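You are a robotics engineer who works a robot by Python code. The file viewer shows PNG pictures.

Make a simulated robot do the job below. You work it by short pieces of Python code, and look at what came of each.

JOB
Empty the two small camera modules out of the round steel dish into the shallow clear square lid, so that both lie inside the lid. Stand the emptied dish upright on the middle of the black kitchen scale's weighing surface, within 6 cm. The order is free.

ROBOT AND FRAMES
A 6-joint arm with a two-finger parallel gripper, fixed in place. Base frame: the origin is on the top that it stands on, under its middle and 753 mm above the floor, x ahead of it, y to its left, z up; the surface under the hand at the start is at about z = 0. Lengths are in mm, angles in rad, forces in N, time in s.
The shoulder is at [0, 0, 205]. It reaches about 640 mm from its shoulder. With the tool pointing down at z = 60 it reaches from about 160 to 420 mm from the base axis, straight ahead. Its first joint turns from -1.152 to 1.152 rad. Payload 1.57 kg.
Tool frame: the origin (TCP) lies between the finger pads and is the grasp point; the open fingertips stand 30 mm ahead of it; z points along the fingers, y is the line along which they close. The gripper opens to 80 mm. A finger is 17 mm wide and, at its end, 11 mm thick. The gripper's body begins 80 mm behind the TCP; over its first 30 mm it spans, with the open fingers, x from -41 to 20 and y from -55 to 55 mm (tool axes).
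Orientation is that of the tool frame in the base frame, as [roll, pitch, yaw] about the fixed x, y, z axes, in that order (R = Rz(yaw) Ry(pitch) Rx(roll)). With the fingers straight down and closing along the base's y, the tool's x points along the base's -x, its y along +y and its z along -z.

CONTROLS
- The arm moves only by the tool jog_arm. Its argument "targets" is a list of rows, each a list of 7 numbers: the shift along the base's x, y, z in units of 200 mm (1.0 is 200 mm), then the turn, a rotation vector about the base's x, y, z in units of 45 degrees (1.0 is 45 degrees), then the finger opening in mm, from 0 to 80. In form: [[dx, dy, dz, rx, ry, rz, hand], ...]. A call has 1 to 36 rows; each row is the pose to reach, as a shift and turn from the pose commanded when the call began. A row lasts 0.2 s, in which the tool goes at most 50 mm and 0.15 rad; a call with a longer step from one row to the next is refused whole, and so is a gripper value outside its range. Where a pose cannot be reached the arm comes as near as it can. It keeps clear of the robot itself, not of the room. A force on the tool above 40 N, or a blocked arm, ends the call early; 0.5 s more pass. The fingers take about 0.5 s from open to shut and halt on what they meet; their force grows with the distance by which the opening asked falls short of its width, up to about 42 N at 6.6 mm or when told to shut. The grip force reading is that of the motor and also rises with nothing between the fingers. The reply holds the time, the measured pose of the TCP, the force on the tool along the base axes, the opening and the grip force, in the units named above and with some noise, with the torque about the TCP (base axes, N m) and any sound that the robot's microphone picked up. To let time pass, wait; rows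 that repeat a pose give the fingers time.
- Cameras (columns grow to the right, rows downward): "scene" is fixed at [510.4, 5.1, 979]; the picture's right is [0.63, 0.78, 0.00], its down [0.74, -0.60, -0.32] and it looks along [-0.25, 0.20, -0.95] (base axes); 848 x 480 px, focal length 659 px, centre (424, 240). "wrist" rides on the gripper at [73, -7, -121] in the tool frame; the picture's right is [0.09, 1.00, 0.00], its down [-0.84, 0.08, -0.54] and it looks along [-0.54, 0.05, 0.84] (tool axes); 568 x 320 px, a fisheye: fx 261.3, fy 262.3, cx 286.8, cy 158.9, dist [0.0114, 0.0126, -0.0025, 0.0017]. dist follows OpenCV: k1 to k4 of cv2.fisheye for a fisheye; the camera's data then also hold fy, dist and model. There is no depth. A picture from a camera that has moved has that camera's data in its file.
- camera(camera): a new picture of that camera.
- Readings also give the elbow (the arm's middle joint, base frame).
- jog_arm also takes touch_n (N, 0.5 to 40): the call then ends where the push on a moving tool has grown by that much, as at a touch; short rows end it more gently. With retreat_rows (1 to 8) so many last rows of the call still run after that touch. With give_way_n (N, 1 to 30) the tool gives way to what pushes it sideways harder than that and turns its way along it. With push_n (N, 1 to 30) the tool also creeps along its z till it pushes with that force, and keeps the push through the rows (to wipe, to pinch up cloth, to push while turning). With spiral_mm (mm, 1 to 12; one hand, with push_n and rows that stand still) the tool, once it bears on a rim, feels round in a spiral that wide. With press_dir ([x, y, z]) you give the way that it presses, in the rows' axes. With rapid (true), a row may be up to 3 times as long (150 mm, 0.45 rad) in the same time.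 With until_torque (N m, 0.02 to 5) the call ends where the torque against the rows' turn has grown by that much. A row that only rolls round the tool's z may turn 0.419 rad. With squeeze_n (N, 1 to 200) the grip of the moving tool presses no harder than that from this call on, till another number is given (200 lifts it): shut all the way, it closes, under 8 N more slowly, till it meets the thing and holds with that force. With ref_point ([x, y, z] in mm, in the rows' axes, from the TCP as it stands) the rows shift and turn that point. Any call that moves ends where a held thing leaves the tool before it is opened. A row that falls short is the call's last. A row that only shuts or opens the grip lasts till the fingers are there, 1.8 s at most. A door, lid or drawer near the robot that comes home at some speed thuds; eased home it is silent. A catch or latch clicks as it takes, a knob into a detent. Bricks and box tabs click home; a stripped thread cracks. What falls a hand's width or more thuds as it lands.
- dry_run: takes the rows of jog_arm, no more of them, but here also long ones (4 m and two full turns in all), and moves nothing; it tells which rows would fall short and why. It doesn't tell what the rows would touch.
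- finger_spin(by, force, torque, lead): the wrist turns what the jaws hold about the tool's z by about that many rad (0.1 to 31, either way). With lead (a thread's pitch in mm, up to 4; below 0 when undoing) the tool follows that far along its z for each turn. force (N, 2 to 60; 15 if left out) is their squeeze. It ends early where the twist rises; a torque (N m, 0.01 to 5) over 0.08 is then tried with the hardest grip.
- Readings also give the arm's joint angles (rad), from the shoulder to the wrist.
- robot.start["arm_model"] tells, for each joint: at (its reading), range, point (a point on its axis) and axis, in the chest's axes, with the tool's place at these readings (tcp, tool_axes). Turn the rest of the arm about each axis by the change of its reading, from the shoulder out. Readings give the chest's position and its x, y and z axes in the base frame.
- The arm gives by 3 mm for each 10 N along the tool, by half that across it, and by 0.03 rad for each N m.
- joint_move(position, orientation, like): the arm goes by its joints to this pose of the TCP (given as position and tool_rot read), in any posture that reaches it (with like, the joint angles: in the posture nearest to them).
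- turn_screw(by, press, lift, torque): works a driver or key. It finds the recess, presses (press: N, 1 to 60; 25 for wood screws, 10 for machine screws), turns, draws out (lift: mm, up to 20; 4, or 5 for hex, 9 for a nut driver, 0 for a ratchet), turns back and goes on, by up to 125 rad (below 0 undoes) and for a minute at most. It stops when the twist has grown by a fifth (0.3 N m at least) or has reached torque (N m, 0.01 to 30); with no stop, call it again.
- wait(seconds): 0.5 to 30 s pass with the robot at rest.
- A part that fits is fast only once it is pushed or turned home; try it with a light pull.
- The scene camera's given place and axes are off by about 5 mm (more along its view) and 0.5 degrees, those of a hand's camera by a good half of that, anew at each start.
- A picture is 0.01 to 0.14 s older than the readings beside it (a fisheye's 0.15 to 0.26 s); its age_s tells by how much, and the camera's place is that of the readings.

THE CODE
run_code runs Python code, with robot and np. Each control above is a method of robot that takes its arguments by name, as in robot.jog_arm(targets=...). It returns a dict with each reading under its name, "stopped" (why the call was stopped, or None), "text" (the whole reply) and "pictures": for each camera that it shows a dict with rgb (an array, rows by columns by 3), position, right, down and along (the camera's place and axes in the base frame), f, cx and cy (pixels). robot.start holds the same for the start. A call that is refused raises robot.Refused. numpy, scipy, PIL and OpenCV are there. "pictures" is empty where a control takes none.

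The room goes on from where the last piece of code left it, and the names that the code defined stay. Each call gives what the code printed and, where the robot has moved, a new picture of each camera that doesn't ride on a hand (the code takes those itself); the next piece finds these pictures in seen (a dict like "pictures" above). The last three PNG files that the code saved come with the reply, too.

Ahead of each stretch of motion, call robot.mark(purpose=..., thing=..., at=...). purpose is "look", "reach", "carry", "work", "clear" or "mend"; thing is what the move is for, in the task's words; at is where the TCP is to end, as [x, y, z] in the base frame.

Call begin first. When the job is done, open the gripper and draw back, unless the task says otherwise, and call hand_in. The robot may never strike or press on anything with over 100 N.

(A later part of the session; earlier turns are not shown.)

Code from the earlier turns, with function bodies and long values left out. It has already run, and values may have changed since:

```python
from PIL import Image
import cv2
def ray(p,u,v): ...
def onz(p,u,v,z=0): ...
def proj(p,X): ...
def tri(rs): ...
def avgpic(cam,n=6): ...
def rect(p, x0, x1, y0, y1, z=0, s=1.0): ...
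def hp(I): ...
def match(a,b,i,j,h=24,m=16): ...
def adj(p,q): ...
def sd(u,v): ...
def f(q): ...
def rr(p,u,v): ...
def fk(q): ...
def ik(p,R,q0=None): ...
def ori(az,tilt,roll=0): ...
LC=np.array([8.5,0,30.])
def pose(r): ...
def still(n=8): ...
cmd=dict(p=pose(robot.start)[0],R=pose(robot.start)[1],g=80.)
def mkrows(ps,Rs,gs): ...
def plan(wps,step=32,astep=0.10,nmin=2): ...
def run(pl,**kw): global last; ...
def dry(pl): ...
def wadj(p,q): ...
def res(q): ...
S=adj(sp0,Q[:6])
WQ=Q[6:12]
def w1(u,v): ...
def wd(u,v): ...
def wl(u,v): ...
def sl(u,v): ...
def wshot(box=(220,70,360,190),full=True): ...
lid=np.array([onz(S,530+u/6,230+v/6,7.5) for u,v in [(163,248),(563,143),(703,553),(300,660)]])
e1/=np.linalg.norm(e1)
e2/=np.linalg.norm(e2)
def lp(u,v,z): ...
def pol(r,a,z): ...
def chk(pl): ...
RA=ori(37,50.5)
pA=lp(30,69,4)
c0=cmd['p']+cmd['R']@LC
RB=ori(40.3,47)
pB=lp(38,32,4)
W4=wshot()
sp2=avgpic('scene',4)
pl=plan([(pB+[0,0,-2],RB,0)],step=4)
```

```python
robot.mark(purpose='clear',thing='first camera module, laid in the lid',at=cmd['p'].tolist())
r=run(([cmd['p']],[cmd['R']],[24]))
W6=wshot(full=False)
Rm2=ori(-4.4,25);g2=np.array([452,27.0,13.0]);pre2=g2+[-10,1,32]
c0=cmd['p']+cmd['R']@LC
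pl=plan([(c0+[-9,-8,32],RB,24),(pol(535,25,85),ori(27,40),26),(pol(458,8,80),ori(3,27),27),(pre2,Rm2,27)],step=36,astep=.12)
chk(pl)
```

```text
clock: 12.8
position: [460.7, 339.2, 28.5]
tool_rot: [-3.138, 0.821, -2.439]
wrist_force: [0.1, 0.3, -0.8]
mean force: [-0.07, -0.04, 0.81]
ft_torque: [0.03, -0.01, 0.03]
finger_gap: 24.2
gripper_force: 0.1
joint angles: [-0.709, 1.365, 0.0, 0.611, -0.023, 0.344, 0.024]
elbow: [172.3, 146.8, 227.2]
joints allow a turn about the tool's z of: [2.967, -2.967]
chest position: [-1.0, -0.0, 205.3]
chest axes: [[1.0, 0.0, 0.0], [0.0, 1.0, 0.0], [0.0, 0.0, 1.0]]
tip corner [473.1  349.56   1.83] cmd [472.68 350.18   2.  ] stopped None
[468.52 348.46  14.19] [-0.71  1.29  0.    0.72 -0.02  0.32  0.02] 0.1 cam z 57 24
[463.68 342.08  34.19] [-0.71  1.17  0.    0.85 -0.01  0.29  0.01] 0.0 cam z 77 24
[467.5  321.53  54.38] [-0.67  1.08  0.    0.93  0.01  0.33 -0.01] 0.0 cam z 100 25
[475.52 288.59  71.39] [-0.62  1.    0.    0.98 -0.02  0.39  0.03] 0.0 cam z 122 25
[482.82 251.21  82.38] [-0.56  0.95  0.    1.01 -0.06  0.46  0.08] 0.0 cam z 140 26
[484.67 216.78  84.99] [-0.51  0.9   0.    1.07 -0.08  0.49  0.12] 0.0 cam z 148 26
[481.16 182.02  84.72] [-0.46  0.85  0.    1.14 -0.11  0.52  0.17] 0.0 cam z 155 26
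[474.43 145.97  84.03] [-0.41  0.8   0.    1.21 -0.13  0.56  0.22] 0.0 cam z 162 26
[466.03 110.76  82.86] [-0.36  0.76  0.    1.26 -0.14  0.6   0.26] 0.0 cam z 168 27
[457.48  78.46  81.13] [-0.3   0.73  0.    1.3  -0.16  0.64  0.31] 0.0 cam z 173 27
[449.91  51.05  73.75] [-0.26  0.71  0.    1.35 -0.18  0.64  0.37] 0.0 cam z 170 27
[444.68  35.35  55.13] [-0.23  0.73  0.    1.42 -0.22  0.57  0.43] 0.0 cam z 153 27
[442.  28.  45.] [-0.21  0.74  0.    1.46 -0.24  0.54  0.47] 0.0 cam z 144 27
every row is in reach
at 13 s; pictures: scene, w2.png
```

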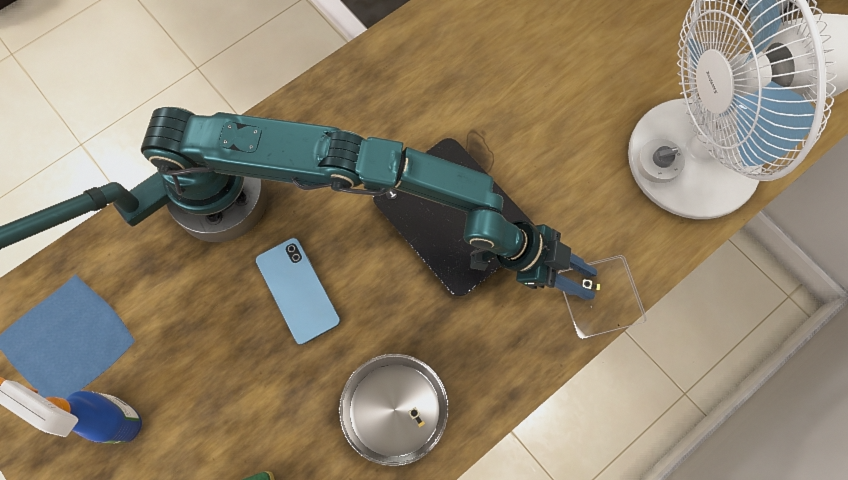

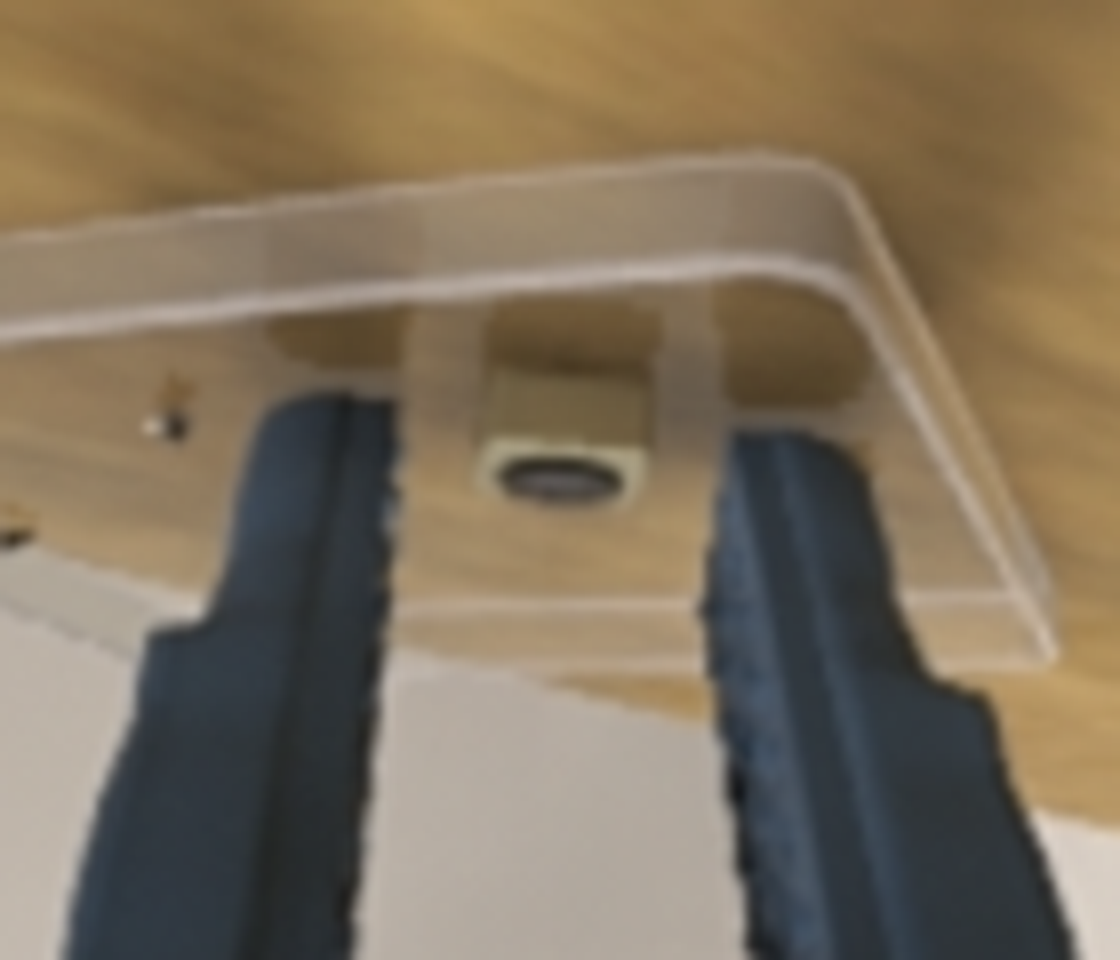

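```python
robot.mark(purpose='reach',thing='second camera module in the steel dish',at=(g2-Rm2@LC).tolist())
r=run(pl)
W7=wshot(box=(220,50,360,170))
print((proj(W7,[454.5,27.1,20.6])+.5-[220,50])*8,(proj(W7,[472.5,25.7,16])+.5-[220,50])*8)
```

```text
clock: 16.0
position: [437.2, 28.8, 75.4]
tool_rot: [-3.137, 0.438, 3.066]
wrist_force: [-0.3, 0.4, -0.4]
ft_torque: [-0.03, 0.02, -0.03]
finger_gap: 27.5
gripper_force: 0.2
joint angles: [-0.218, 0.742, 0.0, 1.456, -0.253, 0.538, 0.489]
elbow: [167.1, 36.4, 356.7]
joints allow a turn about the tool's z of: [2.443, -3.491]
chest position: [-1.0, -0.0, 205.3]
chest axes: [[1.0, 0.0, 0.0], [0.0, 1.0, 0.0], [0.0, 0.0, 1.0]]
tip corner [442.2   28.28  44.63] cmd [442.  28.  45.] stopped None
[[562.   433.56]] [[545.45 527.71]]
at 16 s; pictures: scene, w.png, w2.png
```

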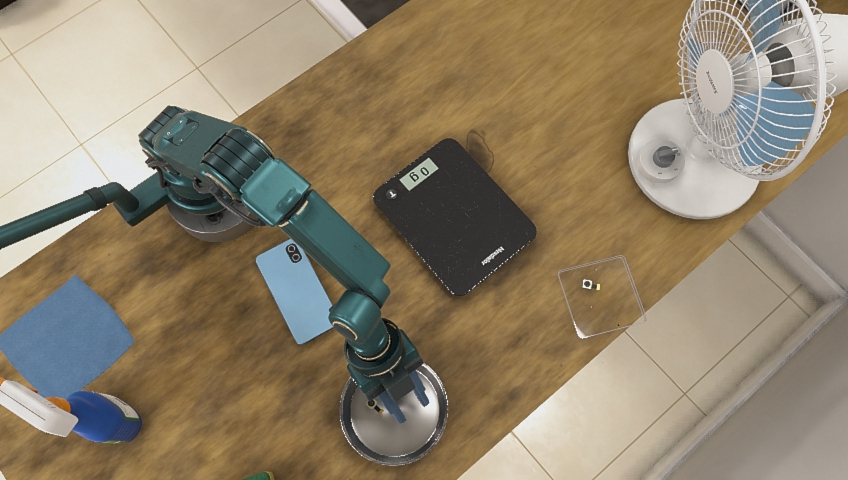

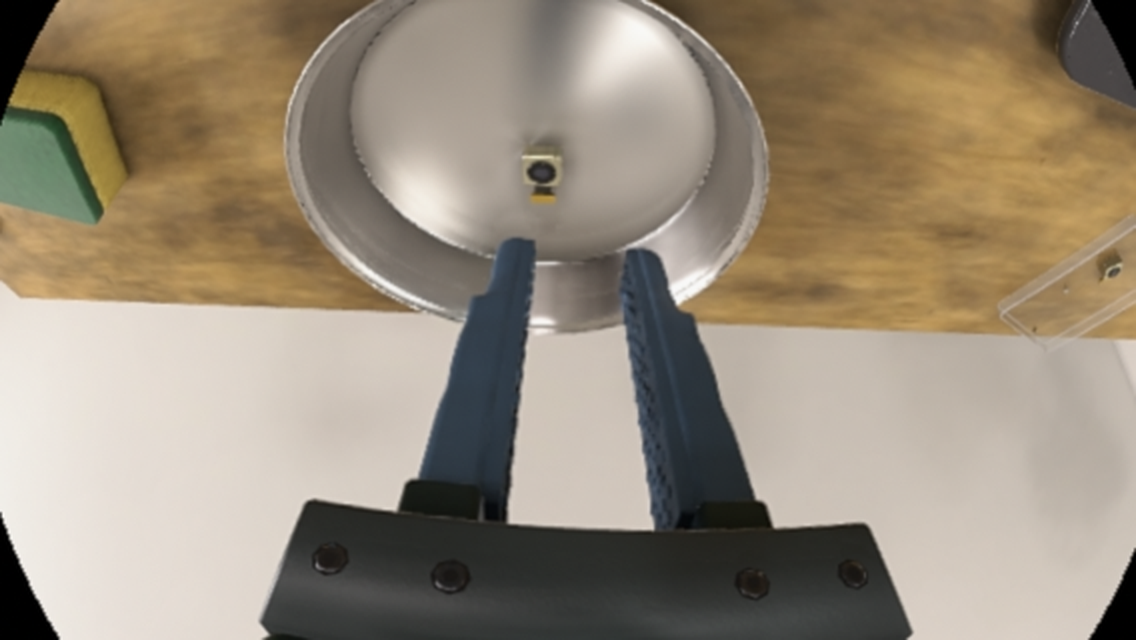

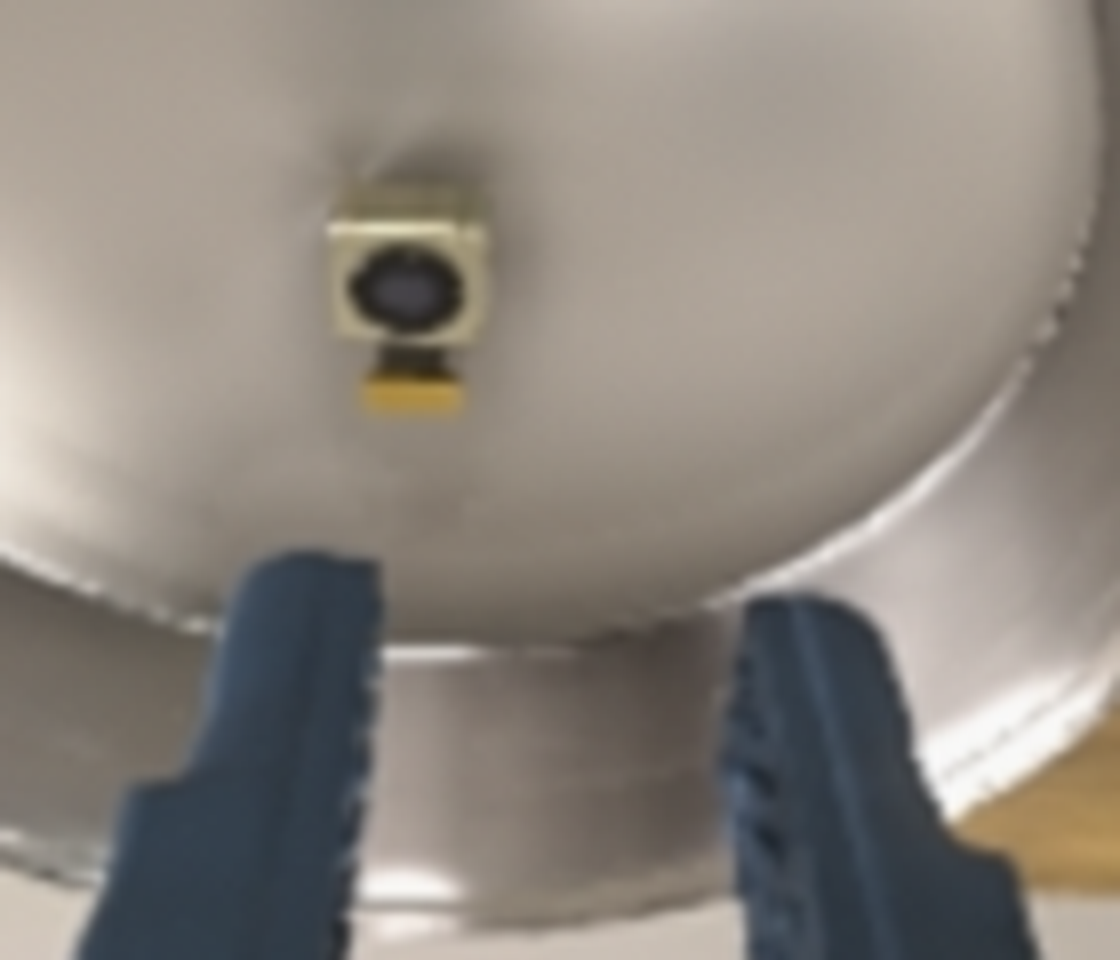

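```python
print({k:v for k,v in W7.items() if k!='rgb'})
print(onz(W7,220+407/8-.5,50+290/8-.5,20.5),onz(W7,220+412/8-.5,50+396/8-.5,15.5))
sp3=avgpic('scene',4);Image.fromarray(sp3['rgb']).crop((320,335,470,480)).resize((900,870),Image.LANCZOS).save('sc.png')
print({k:v for k,v in sp3.items() if k!='rgb'})
W8=wadj(avgpic('wrist',4),WQ)
I=np.array(Image.fromarray(W8['rgb']).resize((1136,640),Image.LANCZOS))
th=np.linspace(0,2*np.pi,60)
for X in list(np.stack([433+75.5*np.cos(th),9+75.5*np.sin(th),0*th+42],1))+list(lid)+[[454.5,27.1,20.6]]:
    u=(proj(W8,X)[0]+.5)*2;cv2.circle(I,(int(u[0]),int(u[1])),2,(255,0,0),-1)
Image.fromarray(I).save('w.png')
p,R=pose(r)
for sy in(-1,1):
    print(sy,(proj(S,p+R@np.array([-8.5,sy*13.7,30]))[0]-[320,335])*6)
print(fk(r['joint angles'])[0],p)
```

```text
{'position': array([318.64,  28.91, 153.67]), 'right': array([-0.01,  1.  , -0.04]), 'down': array([0.53, 0.04, 0.84]), 'along': array([ 0.84, -0.01, -0.53]), 'f': 261.3, 'cx': 286.8, 'cy': 158.9, 'fy': 262.3, 'dist': array([ 0.01,  0.01, -0.  ,  0.  ]), 'model': 'fisheye', 'age_s': 0.21}
[437.81  13.62  20.5 ] [455.44  13.07  15.5 ]
{'position': array([510.4,   5.1, 979. ]), 'right': array([0.63, 0.78, 0.  ]), 'down': array([ 0.74, -0.6 , -0.32]), 'along': array([-0.25,  0.2 , -0.95]), 'f': 659.4, 'cx': 424.0, 'cy': 240.0, 'age_s': 0.081}
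-1 [520.41 505.98]
1 [619.85 435.37]
[437.34  28.69  76.26] [437.2  28.8  75.4]
at 16 s; pictures: sc.png, w.png
```

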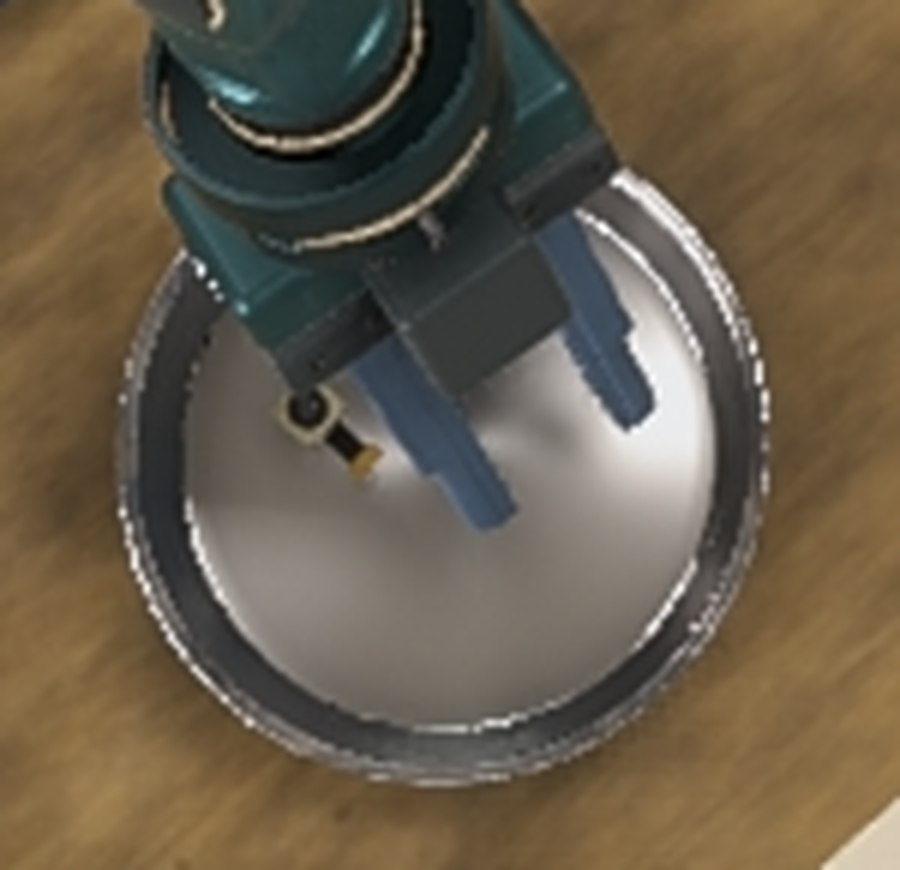

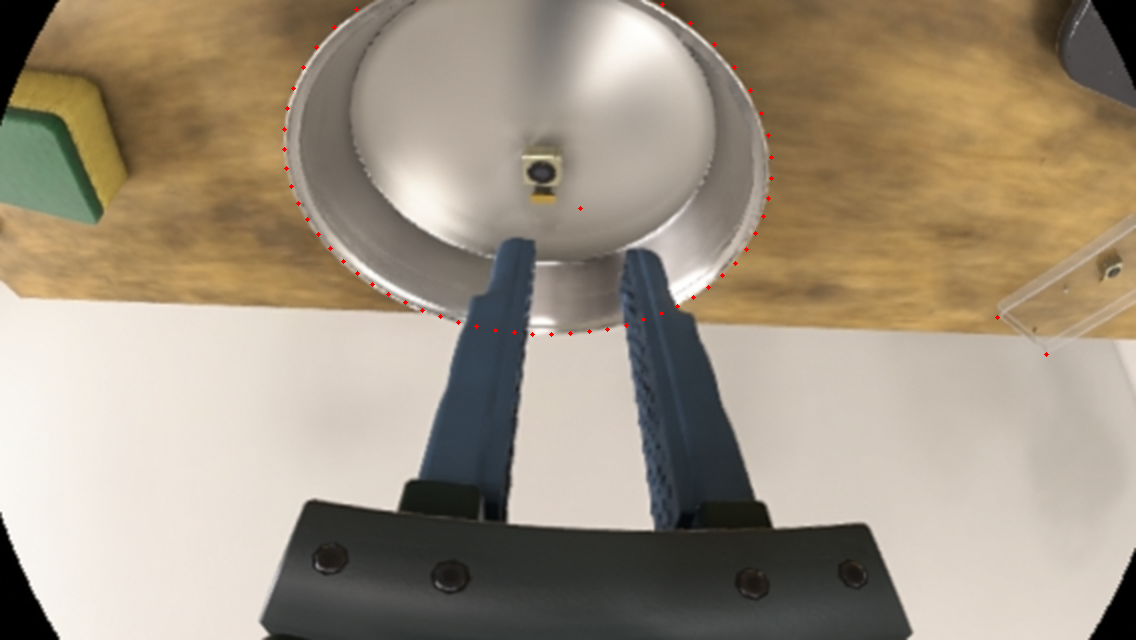

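```python
r=robot.wait(seconds=0.5);last=r;print(r['text'])
sp3=avgpic('scene',4);Image.fromarray(sp3['rgb']).crop((320,335,470,480)).resize((900,870),Image.LANCZOS).save('sc.png')
W8=wshot(box=(160,0,300,120))
```

```text
clock: 16.6
position: [437.2, 29.2, 75.3]
tool_rot: [-3.137, 0.438, 3.066]
wrist_force: [-0.6, 0.6, 0.5]
mean force: [-0.06, -0.19, 0.1]
ft_torque: [0.0, 0.0, 0.01]
finger_gap: 27.5
gripper_force: 0.1
joint angles: [-0.22, 0.742, 0.0, 1.456, -0.253, 0.538, 0.489]
elbow: [167.1, 36.4, 356.7]
chest position: [-1.0, -0.0, 205.3]
chest axes: [[1.0, 0.0, 0.0], [0.0, 1.0, 0.0], [0.0, 0.0, 1.0]]
at 17 s; pictures: scene, sc.png, w.png, w2.png
```

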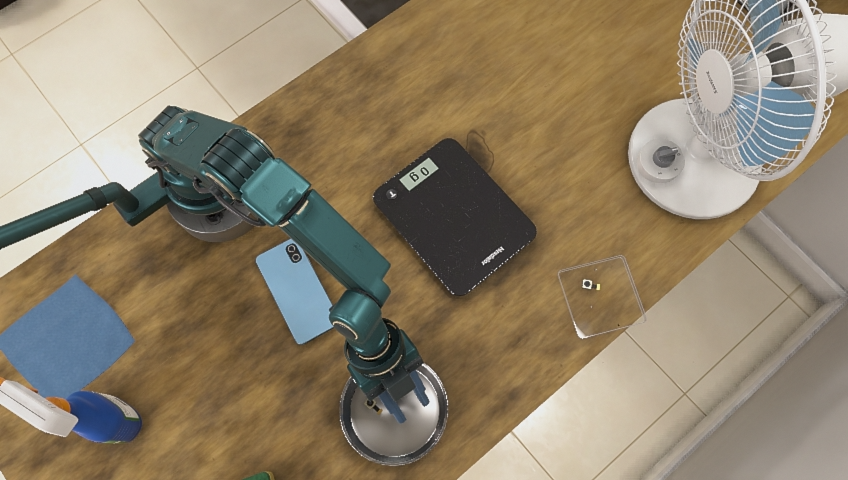

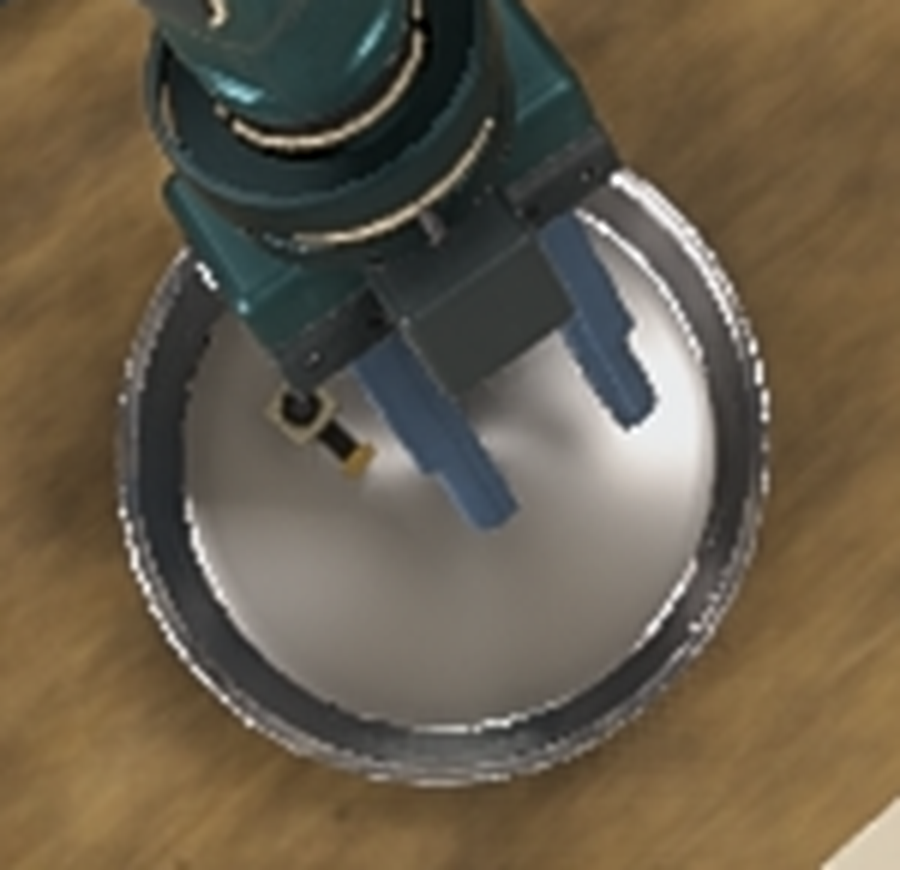

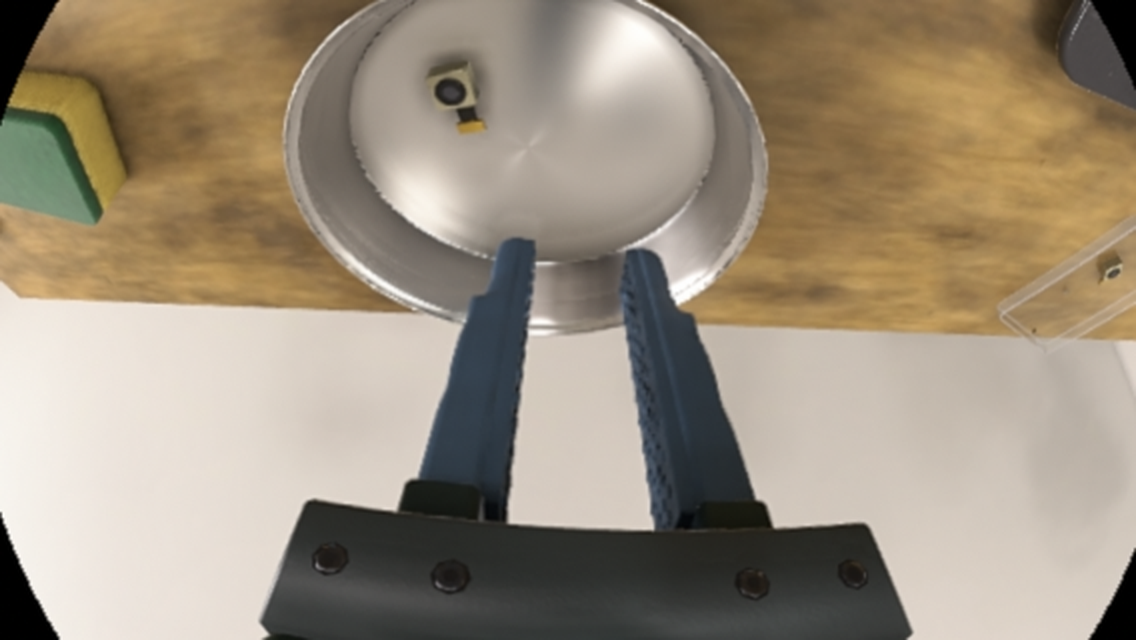

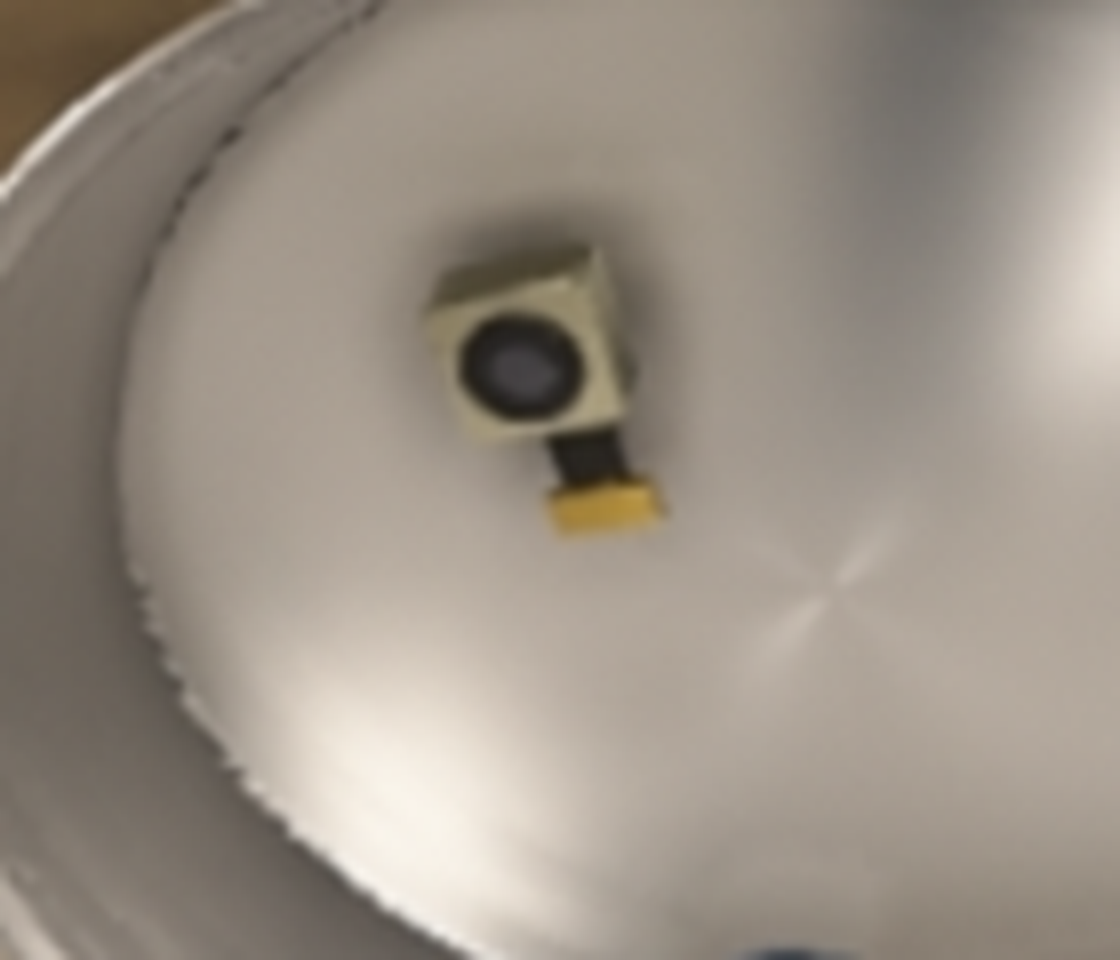

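```python
def w8(u,v): return ray(W8,160+u/8-.5,v/8-.5)
h,eh=tri([sd(300,408),w8(522,368)]);t_,et=tri([sd(358,460),w8(606,506)]);print(h,eh,t_,et)
hw=onz(W8,160+522/8-.5,368/8-.5,20.4);tw=onz(W8,160+606/8-.5,506/8-.5,15.5);print(hw,tw)
azm=np.degrees(np.arctan2(*(tw-hw)[[1,0]]));print(azm,np.degrees(np.arctan2(*(t_-h)[[1,0]])))
Rm2=ori(azm,20);dd=np.array([np.cos(np.radians(azm)),np.sin(np.radians(azm)),0])
g2=(h+hw)/2-3*dd;g2[2]=13.0
pre2=g2-4*dd+[0,0,22]
pl=plan([(pre2+[4,5,9],Rm2,27),(pre2,Rm2,27)],step=22,astep=.10)
chk(pl)
```

```text
[404.54 -12.54  21.42] [0.1, 0.1] [422.06  -9.27  15.75] [0.1, 0.1]
[405.23 -12.79  20.4 ] [422.28  -9.24  15.5 ]
11.751368346301941 10.586114344885576
[436.88  23.82  45.  ] [-0.19  0.73  0.    1.46 -0.18  0.55  0.35] 0.0 cam z 146 27
[427.52  15.87  44.95] [-0.15  0.71  0.    1.47 -0.07  0.57  0.15] 0.0 cam z 149 27
[415.48   4.9   44.73] [-0.1   0.69  0.    1.48  0.03  0.61 -0.07] 0.0 cam z 152 27
[405.6   -5.13  44.28] [-0.06  0.67  0.    1.5   0.08  0.62 -0.2 ] 0.0 cam z 154 27
[400.18 -11.3   41.49] [-0.04  0.65  0.    1.54  0.1   0.6  -0.23] 0.0 cam z 151 27
[398.03 -14.09  35.  ] [-0.03  0.66  0.    1.56  0.11  0.58 -0.25] 0.0 cam z 144 27
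every row is in reach
at 17 s; pictures: scene
```

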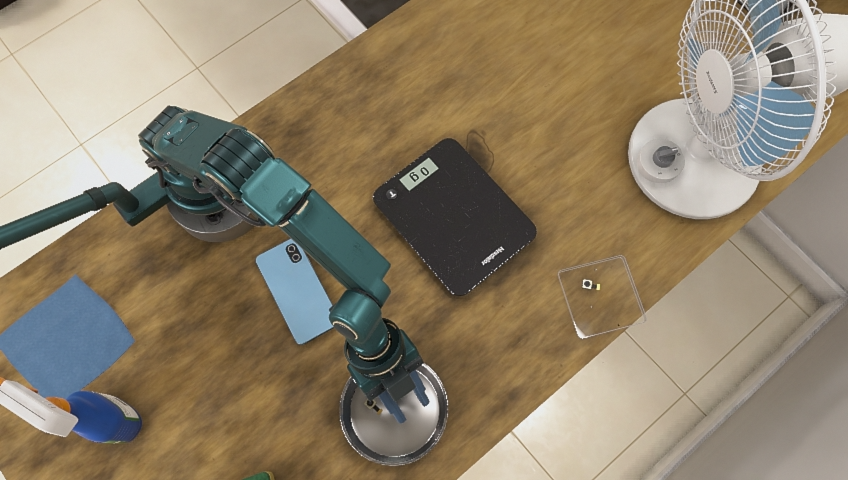

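```python
Rm2=ori(11.3,23);g2=(h+hw)/2-2.5*dd;g2[2]=13.0;pre2=g2-4*dd+[0,0,20]
pl=plan([(pre2+[4,5,9],Rm2,27),(pre2,Rm2,27)],step=22,astep=.10)
robot.mark(purpose='reach',thing='second camera module, at its new spot in the steel dish',at=(g2-Rm2@LC).tolist())
r=run(pl)
W9=wshot(box=(220,50,360,170))
print((proj(W9,(h+hw)/2)+.5-[220,50])*8,(proj(W9,tw)+.5-[220,50])*8)
```

```text
clock: 18.2
position: [393.9, -13.6, 64.1]
tool_rot: [-3.141, 0.404, -2.95]
wrist_force: [0.0, -0.6, -0.1]
ft_torque: [-0.01, 0.0, -0.04]
finger_gap: 27.5
gripper_force: 0.0
joint angles: [-0.035, 0.63, 0.0, 1.655, 0.138, 0.461, -0.269]
elbow: [154.5, 5.5, 375.6]
joints allow a turn about the tool's z of: [3.316, -2.618]
chest position: [-1.0, -0.0, 205.3]
chest axes: [[1.0, 0.0, 0.0], [0.0, 1.0, 0.0], [0.0, 0.0, 1.0]]
tip corner [397.81 -12.86  33.17] cmd [398.52 -13.99  33.  ] stopped None
[[558.11 486.39]] [[541.66 578.58]]
at 18 s; pictures: scene, w.png, w2.png
```

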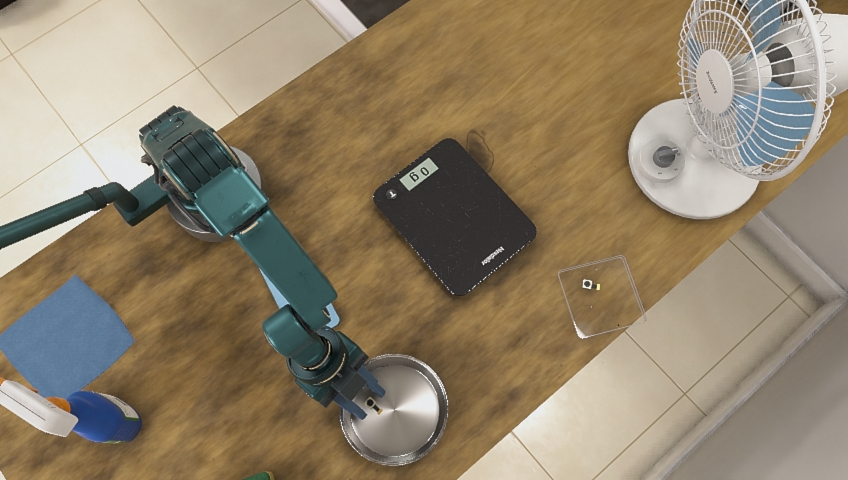

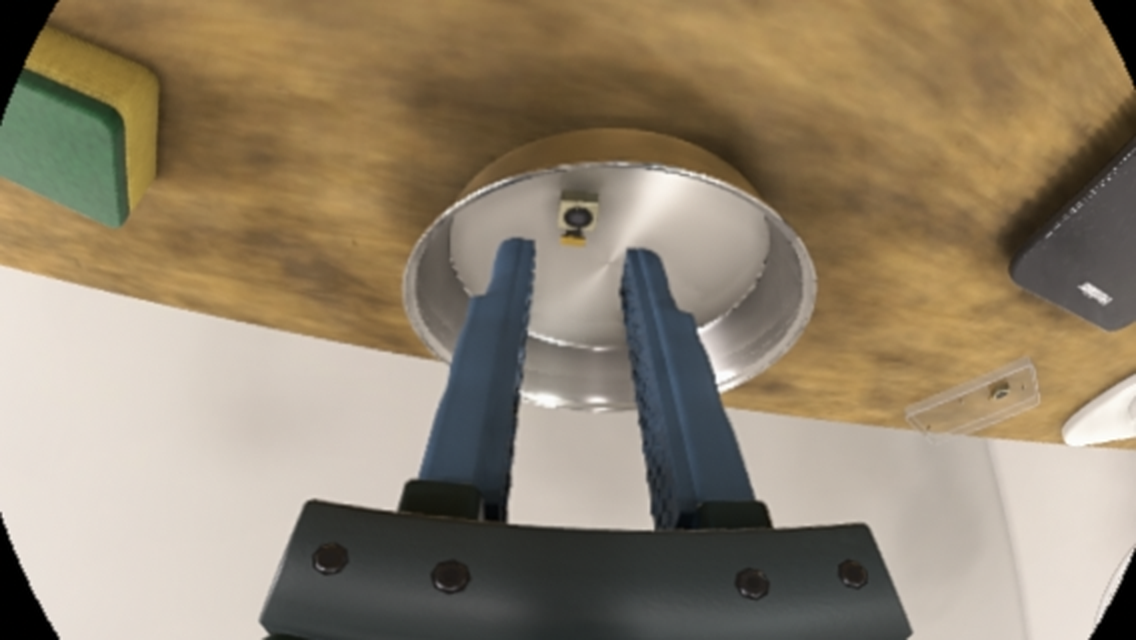

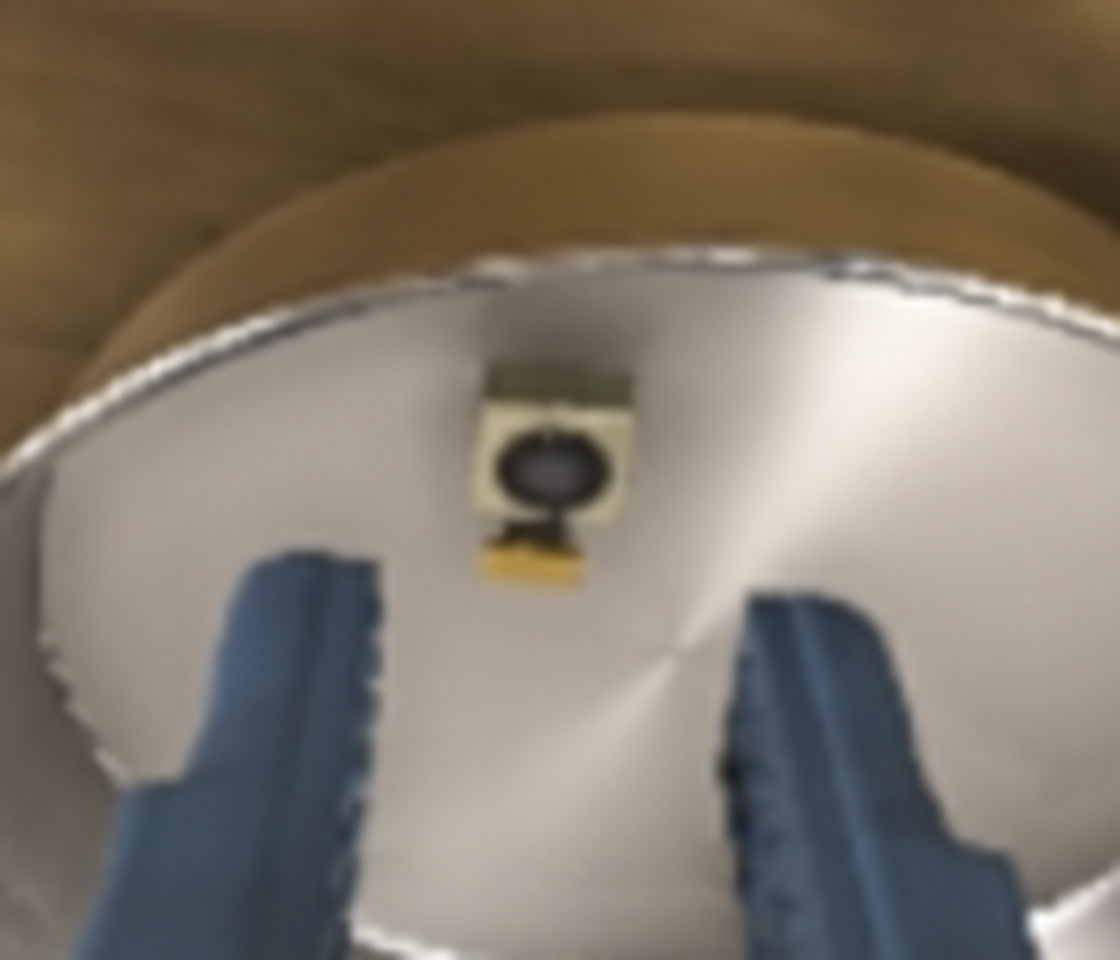

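```python
g2=g2-1.0*dd+[0,-.5,0];g2[2]=13.2
pl=plan([(g2,Rm2,27)],step=6)
robot.mark(purpose='reach',thing='second camera module in the steel dish',at=pl[0][-1].tolist())
r=run(pl,touch_n=2.5)
W10=wshot(full=False)
```

```text
clock: 20.4
position: [397.4, -14.6, 44.7]
tool_rot: [-3.139, 0.404, -2.95]
wrist_force: [0.7, -0.6, 0.8]
ft_torque: [0.01, 0.02, -0.01]
finger_gap: 27.5
gripper_force: 0.0
joint angles: [-0.031, 0.695, 0.0, 1.646, 0.157, 0.405, -0.293]
elbow: [163.5, 6.5, 362.1]
joints allow a turn about the tool's z of: [3.316, -2.618]
chest position: [-1.0, -0.0, 205.3]
chest axes: [[1.0, 0.0, 0.0], [0.0, 1.0, 0.0], [0.0, 0.0, 1.0]]
stopped in row 6: the force on the tool changed by as much as was asked; the commanded pose now lies on the row's line, as far along as the tool got
tip corner [401.32 -13.92  13.77] cmd [401.32 -13.92  13.77] stopped stopped in row 6: the force on the tool changed by as much as was asked; the commanded pose now lies on the row's line, as far along as the tool got
at 20 s; pictures: scene, w2.png
```

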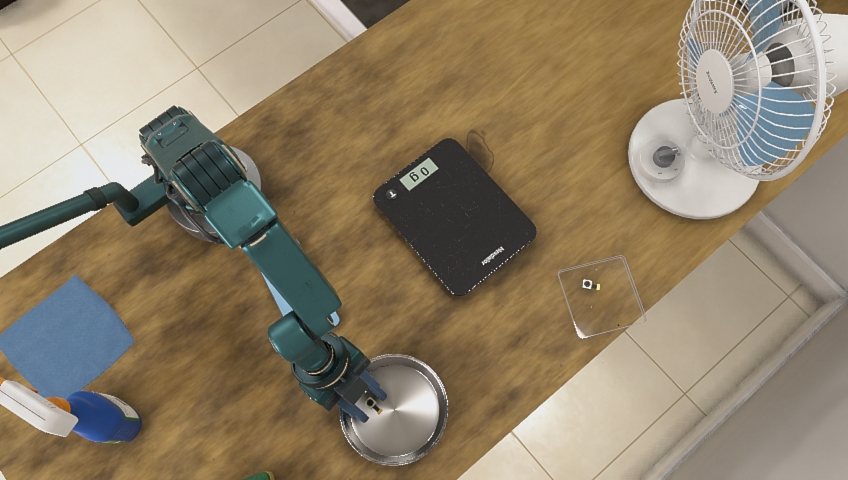

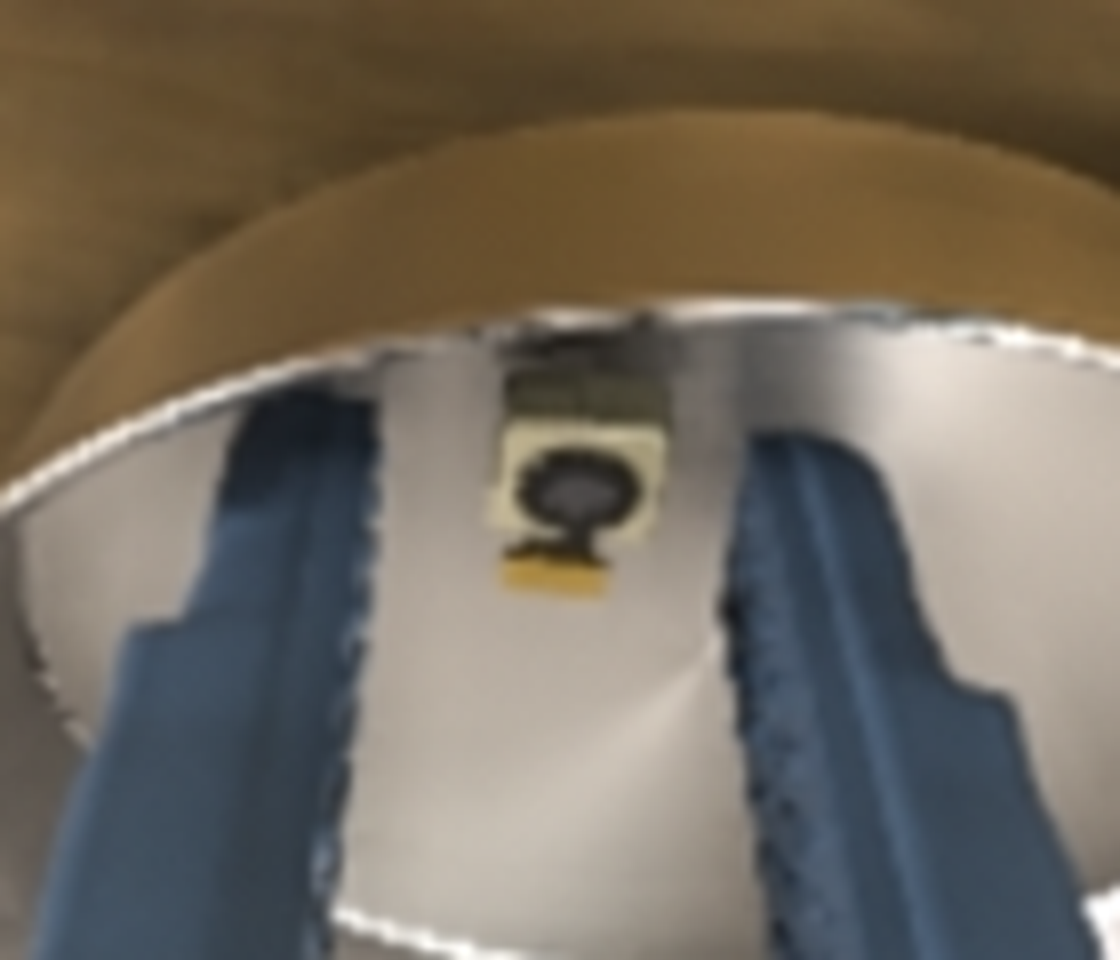

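```python
tp=cmd['p']+[-.2,1.0,.5]
robot.mark(purpose='reach',thing='second camera module in the steel dish',at=tp.tolist())
r=run(([tp],[cmd['R']],[0]),squeeze_n=10)
W11=wshot(full=False)
RA=ori(36.9,50.5);pA=lp(30,69,4)
c0=cmd['p']+cmd['R']@LC
pl=plan([(c0+[4,4,45],ori(11.3,23),0),(pol(445,7,90),ori(16,28),0),(pol(535,23,80),ori(28,40),0),(pA+[-6,-9,36],RA,0),(pA+[-1,-1,13],RA,0)],step=34,astep=.11)
chk(pl)
```

```text
clock: 21.6
position: [396.6, -13.1, 44.9]
tool_rot: [-3.139, 0.404, -2.95]
wrist_force: [-0.4, 0.6, 0.4]
ft_torque: [0.01, 0.07, -0.01]
finger_gap: 12.8
gripper_force: 11.6
joint angles: [-0.037, 0.691, 0.0, 1.651, 0.152, 0.405, -0.283]
elbow: [162.5, 6.5, 365.3]
joints allow a turn about the tool's z of: [3.316, -2.618]
chest position: [-1.0, -0.0, 205.3]
chest axes: [[1.0, 0.0, 0.0], [0.0, 1.0, 0.0], [0.0, 0.0, 1.0]]
tip corner [400.52 -12.42  13.97] cmd [401.12 -12.92  14.27] stopped None
[401.43 -12.63  27.41] [-0.04  0.66  0.    1.64  0.14  0.45 -0.27] 0.0 cam z 130 0
[403.48 -10.61  50.26] [-0.04  0.61  0.    1.59  0.11  0.54 -0.24] 0.0 cam z 153 0
[411.36   0.    71.03] [-0.07  0.59  0.    1.52  0.1   0.63 -0.21] 0.0 cam z 173 0
[429.08  29.59  85.73] [-0.14  0.61  0.    1.43  0.08  0.65 -0.16] 0.0 cam z 182 0
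[444.59  60.77  89.97] [-0.21  0.65  0.    1.36  0.07  0.64 -0.13] 0.0 cam z 180 0
[457.74  90.67  89.27] [-0.27  0.7   0.    1.3   0.06  0.61 -0.1 ] 0.0 cam z 174 0
[470.56 122.1   87.71] [-0.32  0.76  0.    1.22  0.05  0.58 -0.08] 0.0 cam z 167 0
[481.63 154.29  85.39] [-0.38  0.82  0.    1.14  0.04  0.56 -0.06] 0.0 cam z 159 0
[489.54 186.47  82.44] [-0.43  0.89  0.    1.06  0.03  0.53 -0.04] 0.0 cam z 149 0
[493.03 218.25  78.79] [-0.49  0.94  0.    1.01  0.02  0.48 -0.03] 0.0 cam z 138 0
[494.24 253.89  71.57] [-0.54  1.    0.    0.98  0.03  0.38 -0.04] 0.0 cam z 121 0
[495.05 288.59  60.  ] [-0.59  1.08  0.    0.92  0.05  0.29 -0.06] 0.0 cam z 100 0
[496.48 314.39  44.42] [-0.63  1.19  0.    0.81  0.04  0.26 -0.05] 0.0 cam z 78 0
[499.41 323.62  28.54] [-0.64  1.29  0.    0.69  0.    0.28 -0.01] 0.0 cam z 62 0
[502.06 326.48  17.  ] [-0.64  1.36  0.    0.6  -0.    0.3   0.  ] 0.0 cam z 50 0
every row is in reach
at 22 s; pictures: scene, w2.png
```

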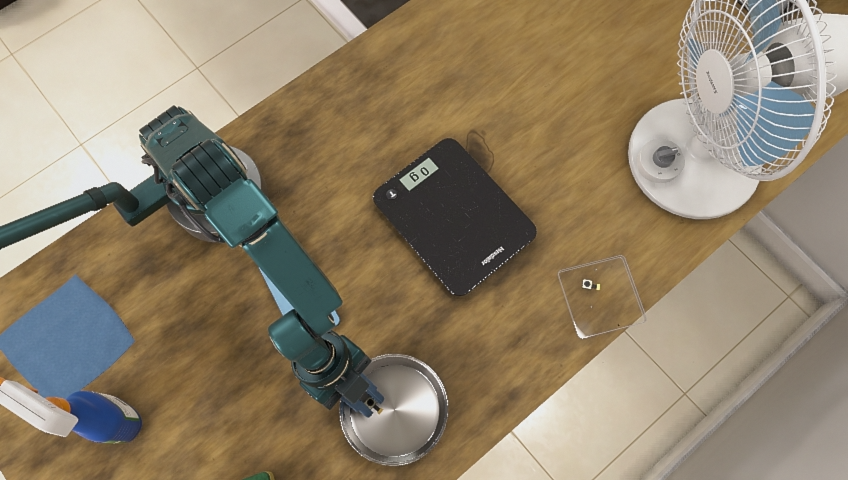

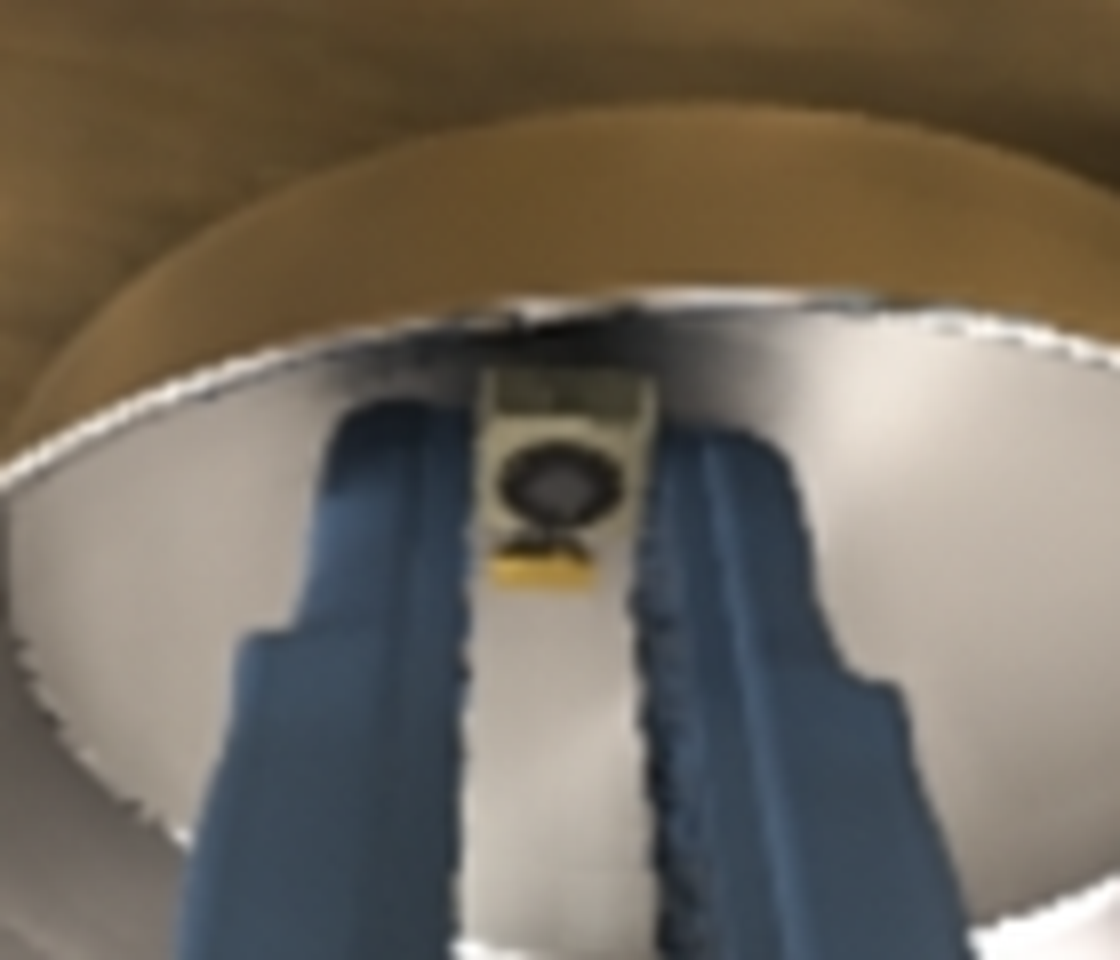

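```python
robot.mark(purpose='carry',thing='second camera module into the clear square lid',at=(pA-RA@LC).tolist())
r=run(pl)
W12=wshot()
sp2=avgpic('scene',4);Image.fromarray(sp2['rgb']).crop((480,200,680,360)).resize((1000,800),Image.LANCZOS).save('sc.png')
```

```text
clock: 25.2
position: [487.7, 317.4, 43.0]
tool_rot: [3.141, 0.881, -2.491]
wrist_force: [0.2, -0.9, -0.1]
ft_torque: [0.0, 0.02, 0.02]
finger_gap: 12.2
gripper_force: 11.1
joint angles: [-0.644, 1.379, 0.0, 0.552, 0.014, 0.33, -0.016]
elbow: [182.6, 137.3, 225.6]
joints allow a turn about the tool's z of: [2.967, -2.967]
chest position: [-1.0, -0.0, 205.3]
chest axes: [[1.0, 0.0, 0.0], [0.0, 1.0, 0.0], [0.0, 0.0, 1.0]]
tip corner [501.8  328.15  17.35] cmd [502.06 326.48  17.  ] stopped None
at 25 s; pictures: scene, w.png, w2.png, sc.png
```

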